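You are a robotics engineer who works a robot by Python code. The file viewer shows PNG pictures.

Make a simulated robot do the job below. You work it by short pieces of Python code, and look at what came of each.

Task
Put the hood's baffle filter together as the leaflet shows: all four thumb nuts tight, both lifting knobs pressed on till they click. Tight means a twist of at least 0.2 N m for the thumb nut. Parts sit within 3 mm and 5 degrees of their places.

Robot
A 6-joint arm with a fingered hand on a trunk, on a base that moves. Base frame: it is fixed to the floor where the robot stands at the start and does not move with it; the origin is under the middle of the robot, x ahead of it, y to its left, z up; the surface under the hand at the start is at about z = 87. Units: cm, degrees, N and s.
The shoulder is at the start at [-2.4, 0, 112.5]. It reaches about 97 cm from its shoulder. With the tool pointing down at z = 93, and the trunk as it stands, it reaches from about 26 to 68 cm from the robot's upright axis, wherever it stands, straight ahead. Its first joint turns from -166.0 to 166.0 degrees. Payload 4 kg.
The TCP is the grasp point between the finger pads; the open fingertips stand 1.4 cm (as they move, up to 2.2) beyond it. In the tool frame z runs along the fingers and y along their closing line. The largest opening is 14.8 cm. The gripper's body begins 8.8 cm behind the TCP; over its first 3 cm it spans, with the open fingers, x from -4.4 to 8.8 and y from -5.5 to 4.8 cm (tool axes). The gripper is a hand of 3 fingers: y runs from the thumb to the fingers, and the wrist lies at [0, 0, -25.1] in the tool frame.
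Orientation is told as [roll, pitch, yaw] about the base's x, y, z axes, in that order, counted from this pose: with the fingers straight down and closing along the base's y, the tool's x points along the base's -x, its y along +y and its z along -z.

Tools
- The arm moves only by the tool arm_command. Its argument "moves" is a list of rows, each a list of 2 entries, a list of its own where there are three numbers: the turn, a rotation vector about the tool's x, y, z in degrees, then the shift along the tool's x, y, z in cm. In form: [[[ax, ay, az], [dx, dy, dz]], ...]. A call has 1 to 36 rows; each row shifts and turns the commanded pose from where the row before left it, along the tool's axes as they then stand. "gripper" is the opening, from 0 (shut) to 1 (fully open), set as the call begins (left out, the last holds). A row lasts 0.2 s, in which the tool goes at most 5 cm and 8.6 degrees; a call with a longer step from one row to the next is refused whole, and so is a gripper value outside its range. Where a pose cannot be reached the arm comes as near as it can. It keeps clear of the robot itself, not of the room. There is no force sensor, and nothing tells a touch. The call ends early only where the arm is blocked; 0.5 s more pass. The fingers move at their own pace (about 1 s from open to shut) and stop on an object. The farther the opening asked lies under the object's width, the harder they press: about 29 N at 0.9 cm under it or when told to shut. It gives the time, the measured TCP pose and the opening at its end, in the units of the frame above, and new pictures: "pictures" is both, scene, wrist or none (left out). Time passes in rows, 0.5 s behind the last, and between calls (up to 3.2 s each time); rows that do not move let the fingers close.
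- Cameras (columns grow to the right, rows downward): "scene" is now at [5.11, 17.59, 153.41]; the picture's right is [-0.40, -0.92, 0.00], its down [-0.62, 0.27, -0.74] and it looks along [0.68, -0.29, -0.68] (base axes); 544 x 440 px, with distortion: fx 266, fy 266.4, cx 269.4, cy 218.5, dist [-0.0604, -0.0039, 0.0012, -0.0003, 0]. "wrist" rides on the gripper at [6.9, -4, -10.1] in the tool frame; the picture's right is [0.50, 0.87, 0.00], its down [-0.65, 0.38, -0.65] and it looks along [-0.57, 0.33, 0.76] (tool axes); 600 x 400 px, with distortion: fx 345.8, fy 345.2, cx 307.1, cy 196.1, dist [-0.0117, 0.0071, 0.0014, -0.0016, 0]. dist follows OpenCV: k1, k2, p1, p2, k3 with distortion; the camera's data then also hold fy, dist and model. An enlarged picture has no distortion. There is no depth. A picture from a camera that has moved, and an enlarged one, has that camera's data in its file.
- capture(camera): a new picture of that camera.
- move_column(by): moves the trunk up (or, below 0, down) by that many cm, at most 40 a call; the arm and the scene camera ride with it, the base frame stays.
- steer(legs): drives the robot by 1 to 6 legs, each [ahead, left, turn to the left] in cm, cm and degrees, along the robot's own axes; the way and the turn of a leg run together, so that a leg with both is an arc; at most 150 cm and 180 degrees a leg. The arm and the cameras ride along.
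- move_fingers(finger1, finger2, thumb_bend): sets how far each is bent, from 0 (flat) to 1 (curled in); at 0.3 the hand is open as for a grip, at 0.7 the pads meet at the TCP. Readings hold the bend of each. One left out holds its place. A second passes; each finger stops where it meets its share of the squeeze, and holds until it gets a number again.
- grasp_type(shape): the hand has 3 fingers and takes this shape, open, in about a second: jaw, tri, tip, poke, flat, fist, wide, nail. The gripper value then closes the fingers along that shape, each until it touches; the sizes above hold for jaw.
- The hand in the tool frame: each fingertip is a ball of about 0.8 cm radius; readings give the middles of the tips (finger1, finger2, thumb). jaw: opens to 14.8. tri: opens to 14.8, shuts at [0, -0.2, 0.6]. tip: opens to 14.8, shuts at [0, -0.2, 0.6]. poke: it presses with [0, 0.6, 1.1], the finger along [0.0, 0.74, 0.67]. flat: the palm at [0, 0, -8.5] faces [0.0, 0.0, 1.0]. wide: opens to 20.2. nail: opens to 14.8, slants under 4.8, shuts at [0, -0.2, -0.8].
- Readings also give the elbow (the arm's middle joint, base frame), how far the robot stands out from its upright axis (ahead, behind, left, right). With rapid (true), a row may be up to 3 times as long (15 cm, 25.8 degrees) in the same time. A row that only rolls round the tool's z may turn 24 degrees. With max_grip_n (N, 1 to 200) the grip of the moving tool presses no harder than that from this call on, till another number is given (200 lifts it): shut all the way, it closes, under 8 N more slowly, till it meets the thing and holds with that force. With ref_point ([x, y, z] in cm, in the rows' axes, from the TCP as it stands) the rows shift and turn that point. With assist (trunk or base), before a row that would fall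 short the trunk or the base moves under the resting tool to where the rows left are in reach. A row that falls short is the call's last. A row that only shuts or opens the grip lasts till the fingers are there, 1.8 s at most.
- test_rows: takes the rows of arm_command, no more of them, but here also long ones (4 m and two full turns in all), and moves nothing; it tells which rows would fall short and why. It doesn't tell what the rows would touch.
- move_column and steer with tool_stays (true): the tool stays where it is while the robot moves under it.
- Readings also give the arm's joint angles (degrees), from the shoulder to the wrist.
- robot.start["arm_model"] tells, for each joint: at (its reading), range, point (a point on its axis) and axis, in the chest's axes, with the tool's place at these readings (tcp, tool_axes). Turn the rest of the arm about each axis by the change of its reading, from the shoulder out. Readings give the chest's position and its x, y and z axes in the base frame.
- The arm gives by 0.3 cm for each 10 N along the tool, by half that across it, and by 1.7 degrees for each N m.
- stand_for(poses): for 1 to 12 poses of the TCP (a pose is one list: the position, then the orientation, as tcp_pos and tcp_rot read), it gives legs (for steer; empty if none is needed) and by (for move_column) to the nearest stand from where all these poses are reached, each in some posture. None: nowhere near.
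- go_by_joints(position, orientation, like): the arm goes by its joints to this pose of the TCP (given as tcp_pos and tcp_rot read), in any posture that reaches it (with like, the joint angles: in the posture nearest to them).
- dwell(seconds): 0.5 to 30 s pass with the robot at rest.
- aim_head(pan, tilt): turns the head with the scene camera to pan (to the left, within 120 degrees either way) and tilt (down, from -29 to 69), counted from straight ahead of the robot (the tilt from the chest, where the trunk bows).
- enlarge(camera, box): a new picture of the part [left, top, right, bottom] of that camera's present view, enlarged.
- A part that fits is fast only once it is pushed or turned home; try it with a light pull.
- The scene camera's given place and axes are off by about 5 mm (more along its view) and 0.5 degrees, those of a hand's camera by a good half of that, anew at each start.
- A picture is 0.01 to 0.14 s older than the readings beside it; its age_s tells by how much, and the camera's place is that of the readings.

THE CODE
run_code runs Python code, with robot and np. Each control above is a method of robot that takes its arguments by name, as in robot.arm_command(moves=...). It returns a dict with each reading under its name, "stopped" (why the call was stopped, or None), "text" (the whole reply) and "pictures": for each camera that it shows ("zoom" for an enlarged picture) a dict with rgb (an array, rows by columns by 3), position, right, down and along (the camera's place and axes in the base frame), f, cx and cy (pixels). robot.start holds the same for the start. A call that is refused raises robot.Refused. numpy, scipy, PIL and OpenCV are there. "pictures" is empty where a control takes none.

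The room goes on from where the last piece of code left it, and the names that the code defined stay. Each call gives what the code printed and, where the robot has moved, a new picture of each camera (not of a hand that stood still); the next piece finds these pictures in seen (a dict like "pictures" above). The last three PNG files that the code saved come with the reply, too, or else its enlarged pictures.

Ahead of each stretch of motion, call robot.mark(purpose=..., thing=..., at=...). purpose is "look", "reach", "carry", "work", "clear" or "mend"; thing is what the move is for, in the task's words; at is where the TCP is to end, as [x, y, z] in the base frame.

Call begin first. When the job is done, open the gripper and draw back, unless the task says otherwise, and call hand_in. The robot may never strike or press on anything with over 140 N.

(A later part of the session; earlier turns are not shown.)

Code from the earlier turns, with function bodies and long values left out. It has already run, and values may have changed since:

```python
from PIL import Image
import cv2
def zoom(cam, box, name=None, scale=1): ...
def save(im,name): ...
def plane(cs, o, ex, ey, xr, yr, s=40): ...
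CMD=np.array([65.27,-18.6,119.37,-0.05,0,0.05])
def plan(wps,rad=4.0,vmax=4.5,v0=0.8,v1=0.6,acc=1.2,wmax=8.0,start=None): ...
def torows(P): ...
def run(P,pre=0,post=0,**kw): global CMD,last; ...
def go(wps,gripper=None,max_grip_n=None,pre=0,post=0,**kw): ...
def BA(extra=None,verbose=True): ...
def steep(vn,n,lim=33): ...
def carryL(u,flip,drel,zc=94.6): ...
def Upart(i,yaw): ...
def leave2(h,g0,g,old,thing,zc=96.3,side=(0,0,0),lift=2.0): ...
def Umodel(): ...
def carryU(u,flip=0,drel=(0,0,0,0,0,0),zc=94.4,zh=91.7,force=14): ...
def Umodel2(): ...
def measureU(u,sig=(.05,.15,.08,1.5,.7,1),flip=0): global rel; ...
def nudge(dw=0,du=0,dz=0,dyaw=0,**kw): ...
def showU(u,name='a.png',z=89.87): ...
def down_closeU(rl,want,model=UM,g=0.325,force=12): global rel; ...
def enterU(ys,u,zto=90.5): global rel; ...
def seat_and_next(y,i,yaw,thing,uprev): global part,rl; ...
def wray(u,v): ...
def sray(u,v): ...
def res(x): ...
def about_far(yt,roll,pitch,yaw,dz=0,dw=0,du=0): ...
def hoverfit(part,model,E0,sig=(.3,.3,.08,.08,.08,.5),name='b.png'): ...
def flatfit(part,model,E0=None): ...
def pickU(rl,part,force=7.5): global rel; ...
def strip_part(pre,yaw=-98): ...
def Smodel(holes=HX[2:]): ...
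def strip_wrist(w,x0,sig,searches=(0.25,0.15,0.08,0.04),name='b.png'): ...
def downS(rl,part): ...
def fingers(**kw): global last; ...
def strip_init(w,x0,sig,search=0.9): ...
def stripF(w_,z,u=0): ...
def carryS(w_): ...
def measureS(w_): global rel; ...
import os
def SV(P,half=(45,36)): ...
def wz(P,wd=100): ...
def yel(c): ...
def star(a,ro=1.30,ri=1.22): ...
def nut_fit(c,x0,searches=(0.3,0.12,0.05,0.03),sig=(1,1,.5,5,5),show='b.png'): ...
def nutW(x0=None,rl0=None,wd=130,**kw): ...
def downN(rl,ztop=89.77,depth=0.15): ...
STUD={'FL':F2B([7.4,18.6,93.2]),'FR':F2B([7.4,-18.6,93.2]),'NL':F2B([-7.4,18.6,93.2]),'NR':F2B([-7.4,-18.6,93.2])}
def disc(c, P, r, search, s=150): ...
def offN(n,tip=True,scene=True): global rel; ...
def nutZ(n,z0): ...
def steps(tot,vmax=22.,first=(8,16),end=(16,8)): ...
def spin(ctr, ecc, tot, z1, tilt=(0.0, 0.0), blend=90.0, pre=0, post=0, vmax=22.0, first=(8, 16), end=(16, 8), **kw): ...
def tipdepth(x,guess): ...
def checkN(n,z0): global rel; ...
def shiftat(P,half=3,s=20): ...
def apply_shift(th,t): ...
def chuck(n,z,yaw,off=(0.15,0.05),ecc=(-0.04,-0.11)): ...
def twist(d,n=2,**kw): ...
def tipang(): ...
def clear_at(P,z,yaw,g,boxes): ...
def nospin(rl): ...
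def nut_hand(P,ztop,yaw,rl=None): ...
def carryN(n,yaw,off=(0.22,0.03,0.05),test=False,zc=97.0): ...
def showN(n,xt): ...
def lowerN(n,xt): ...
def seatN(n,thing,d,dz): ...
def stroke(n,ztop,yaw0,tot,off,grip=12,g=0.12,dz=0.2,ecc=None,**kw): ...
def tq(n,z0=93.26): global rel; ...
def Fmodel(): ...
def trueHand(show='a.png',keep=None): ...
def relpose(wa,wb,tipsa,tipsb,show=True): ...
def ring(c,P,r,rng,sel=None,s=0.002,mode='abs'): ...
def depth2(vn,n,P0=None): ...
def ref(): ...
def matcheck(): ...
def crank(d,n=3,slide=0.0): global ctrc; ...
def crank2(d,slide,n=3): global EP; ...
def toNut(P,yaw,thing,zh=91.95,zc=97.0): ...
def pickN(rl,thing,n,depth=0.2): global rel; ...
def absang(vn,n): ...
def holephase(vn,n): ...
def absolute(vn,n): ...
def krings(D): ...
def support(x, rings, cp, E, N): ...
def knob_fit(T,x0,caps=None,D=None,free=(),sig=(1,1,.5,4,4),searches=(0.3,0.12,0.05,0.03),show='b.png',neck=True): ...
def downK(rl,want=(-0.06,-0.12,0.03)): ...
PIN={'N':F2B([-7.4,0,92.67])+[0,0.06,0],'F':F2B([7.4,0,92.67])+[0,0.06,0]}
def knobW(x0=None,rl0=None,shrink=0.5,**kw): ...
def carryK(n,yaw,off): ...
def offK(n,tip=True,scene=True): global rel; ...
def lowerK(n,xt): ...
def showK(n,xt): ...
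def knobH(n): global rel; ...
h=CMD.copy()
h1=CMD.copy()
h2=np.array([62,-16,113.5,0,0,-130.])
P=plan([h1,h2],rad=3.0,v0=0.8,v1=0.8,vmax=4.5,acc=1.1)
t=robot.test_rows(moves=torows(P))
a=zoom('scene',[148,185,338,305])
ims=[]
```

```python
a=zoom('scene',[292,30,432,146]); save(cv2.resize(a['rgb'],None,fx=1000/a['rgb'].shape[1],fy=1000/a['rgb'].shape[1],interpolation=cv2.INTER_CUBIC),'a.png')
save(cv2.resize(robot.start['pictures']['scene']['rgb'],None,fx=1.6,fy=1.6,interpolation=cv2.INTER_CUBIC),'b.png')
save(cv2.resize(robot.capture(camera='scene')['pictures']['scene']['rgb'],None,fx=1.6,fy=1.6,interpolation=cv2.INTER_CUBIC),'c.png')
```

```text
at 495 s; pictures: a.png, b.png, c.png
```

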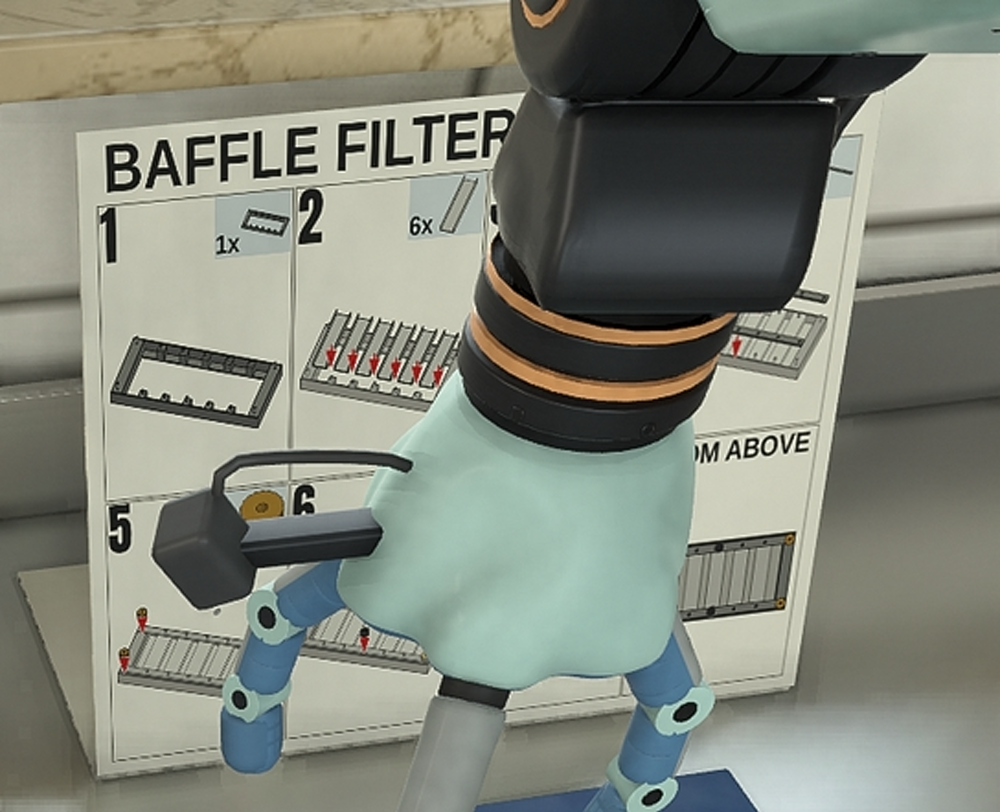

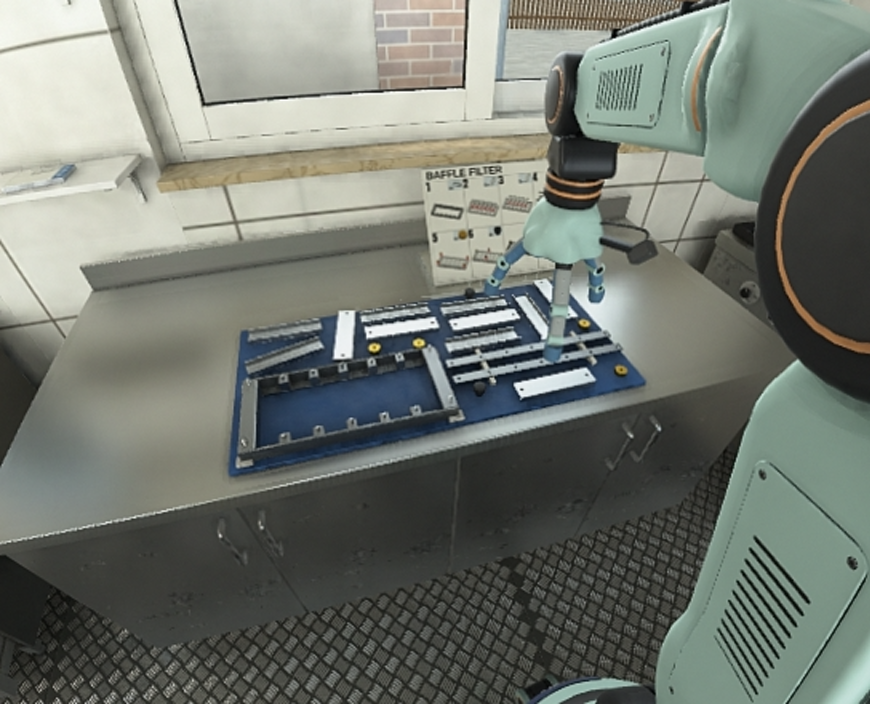

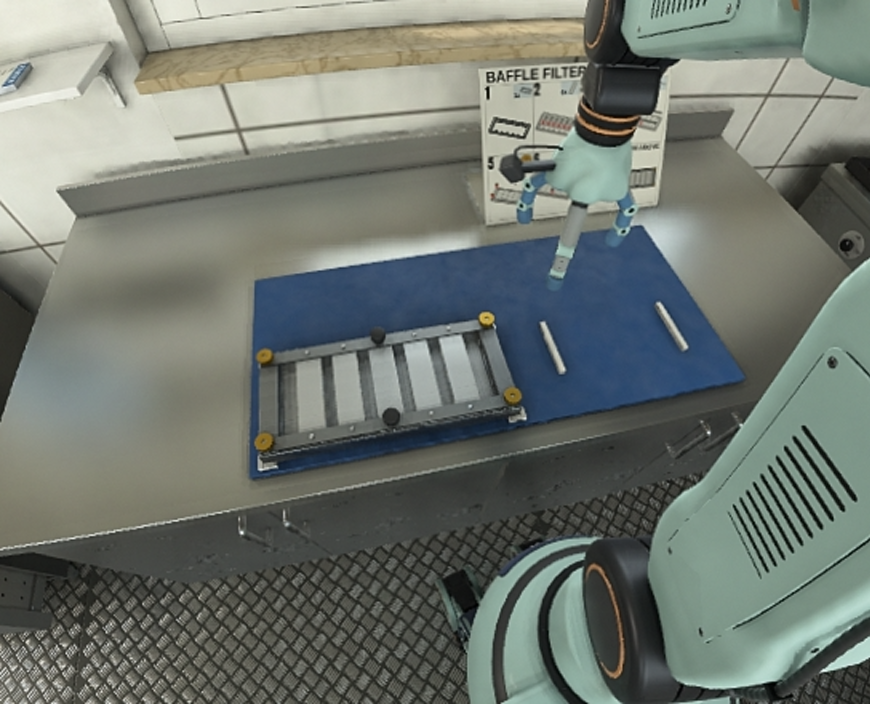

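Request:
hand_in()

```text
Handed in.
```

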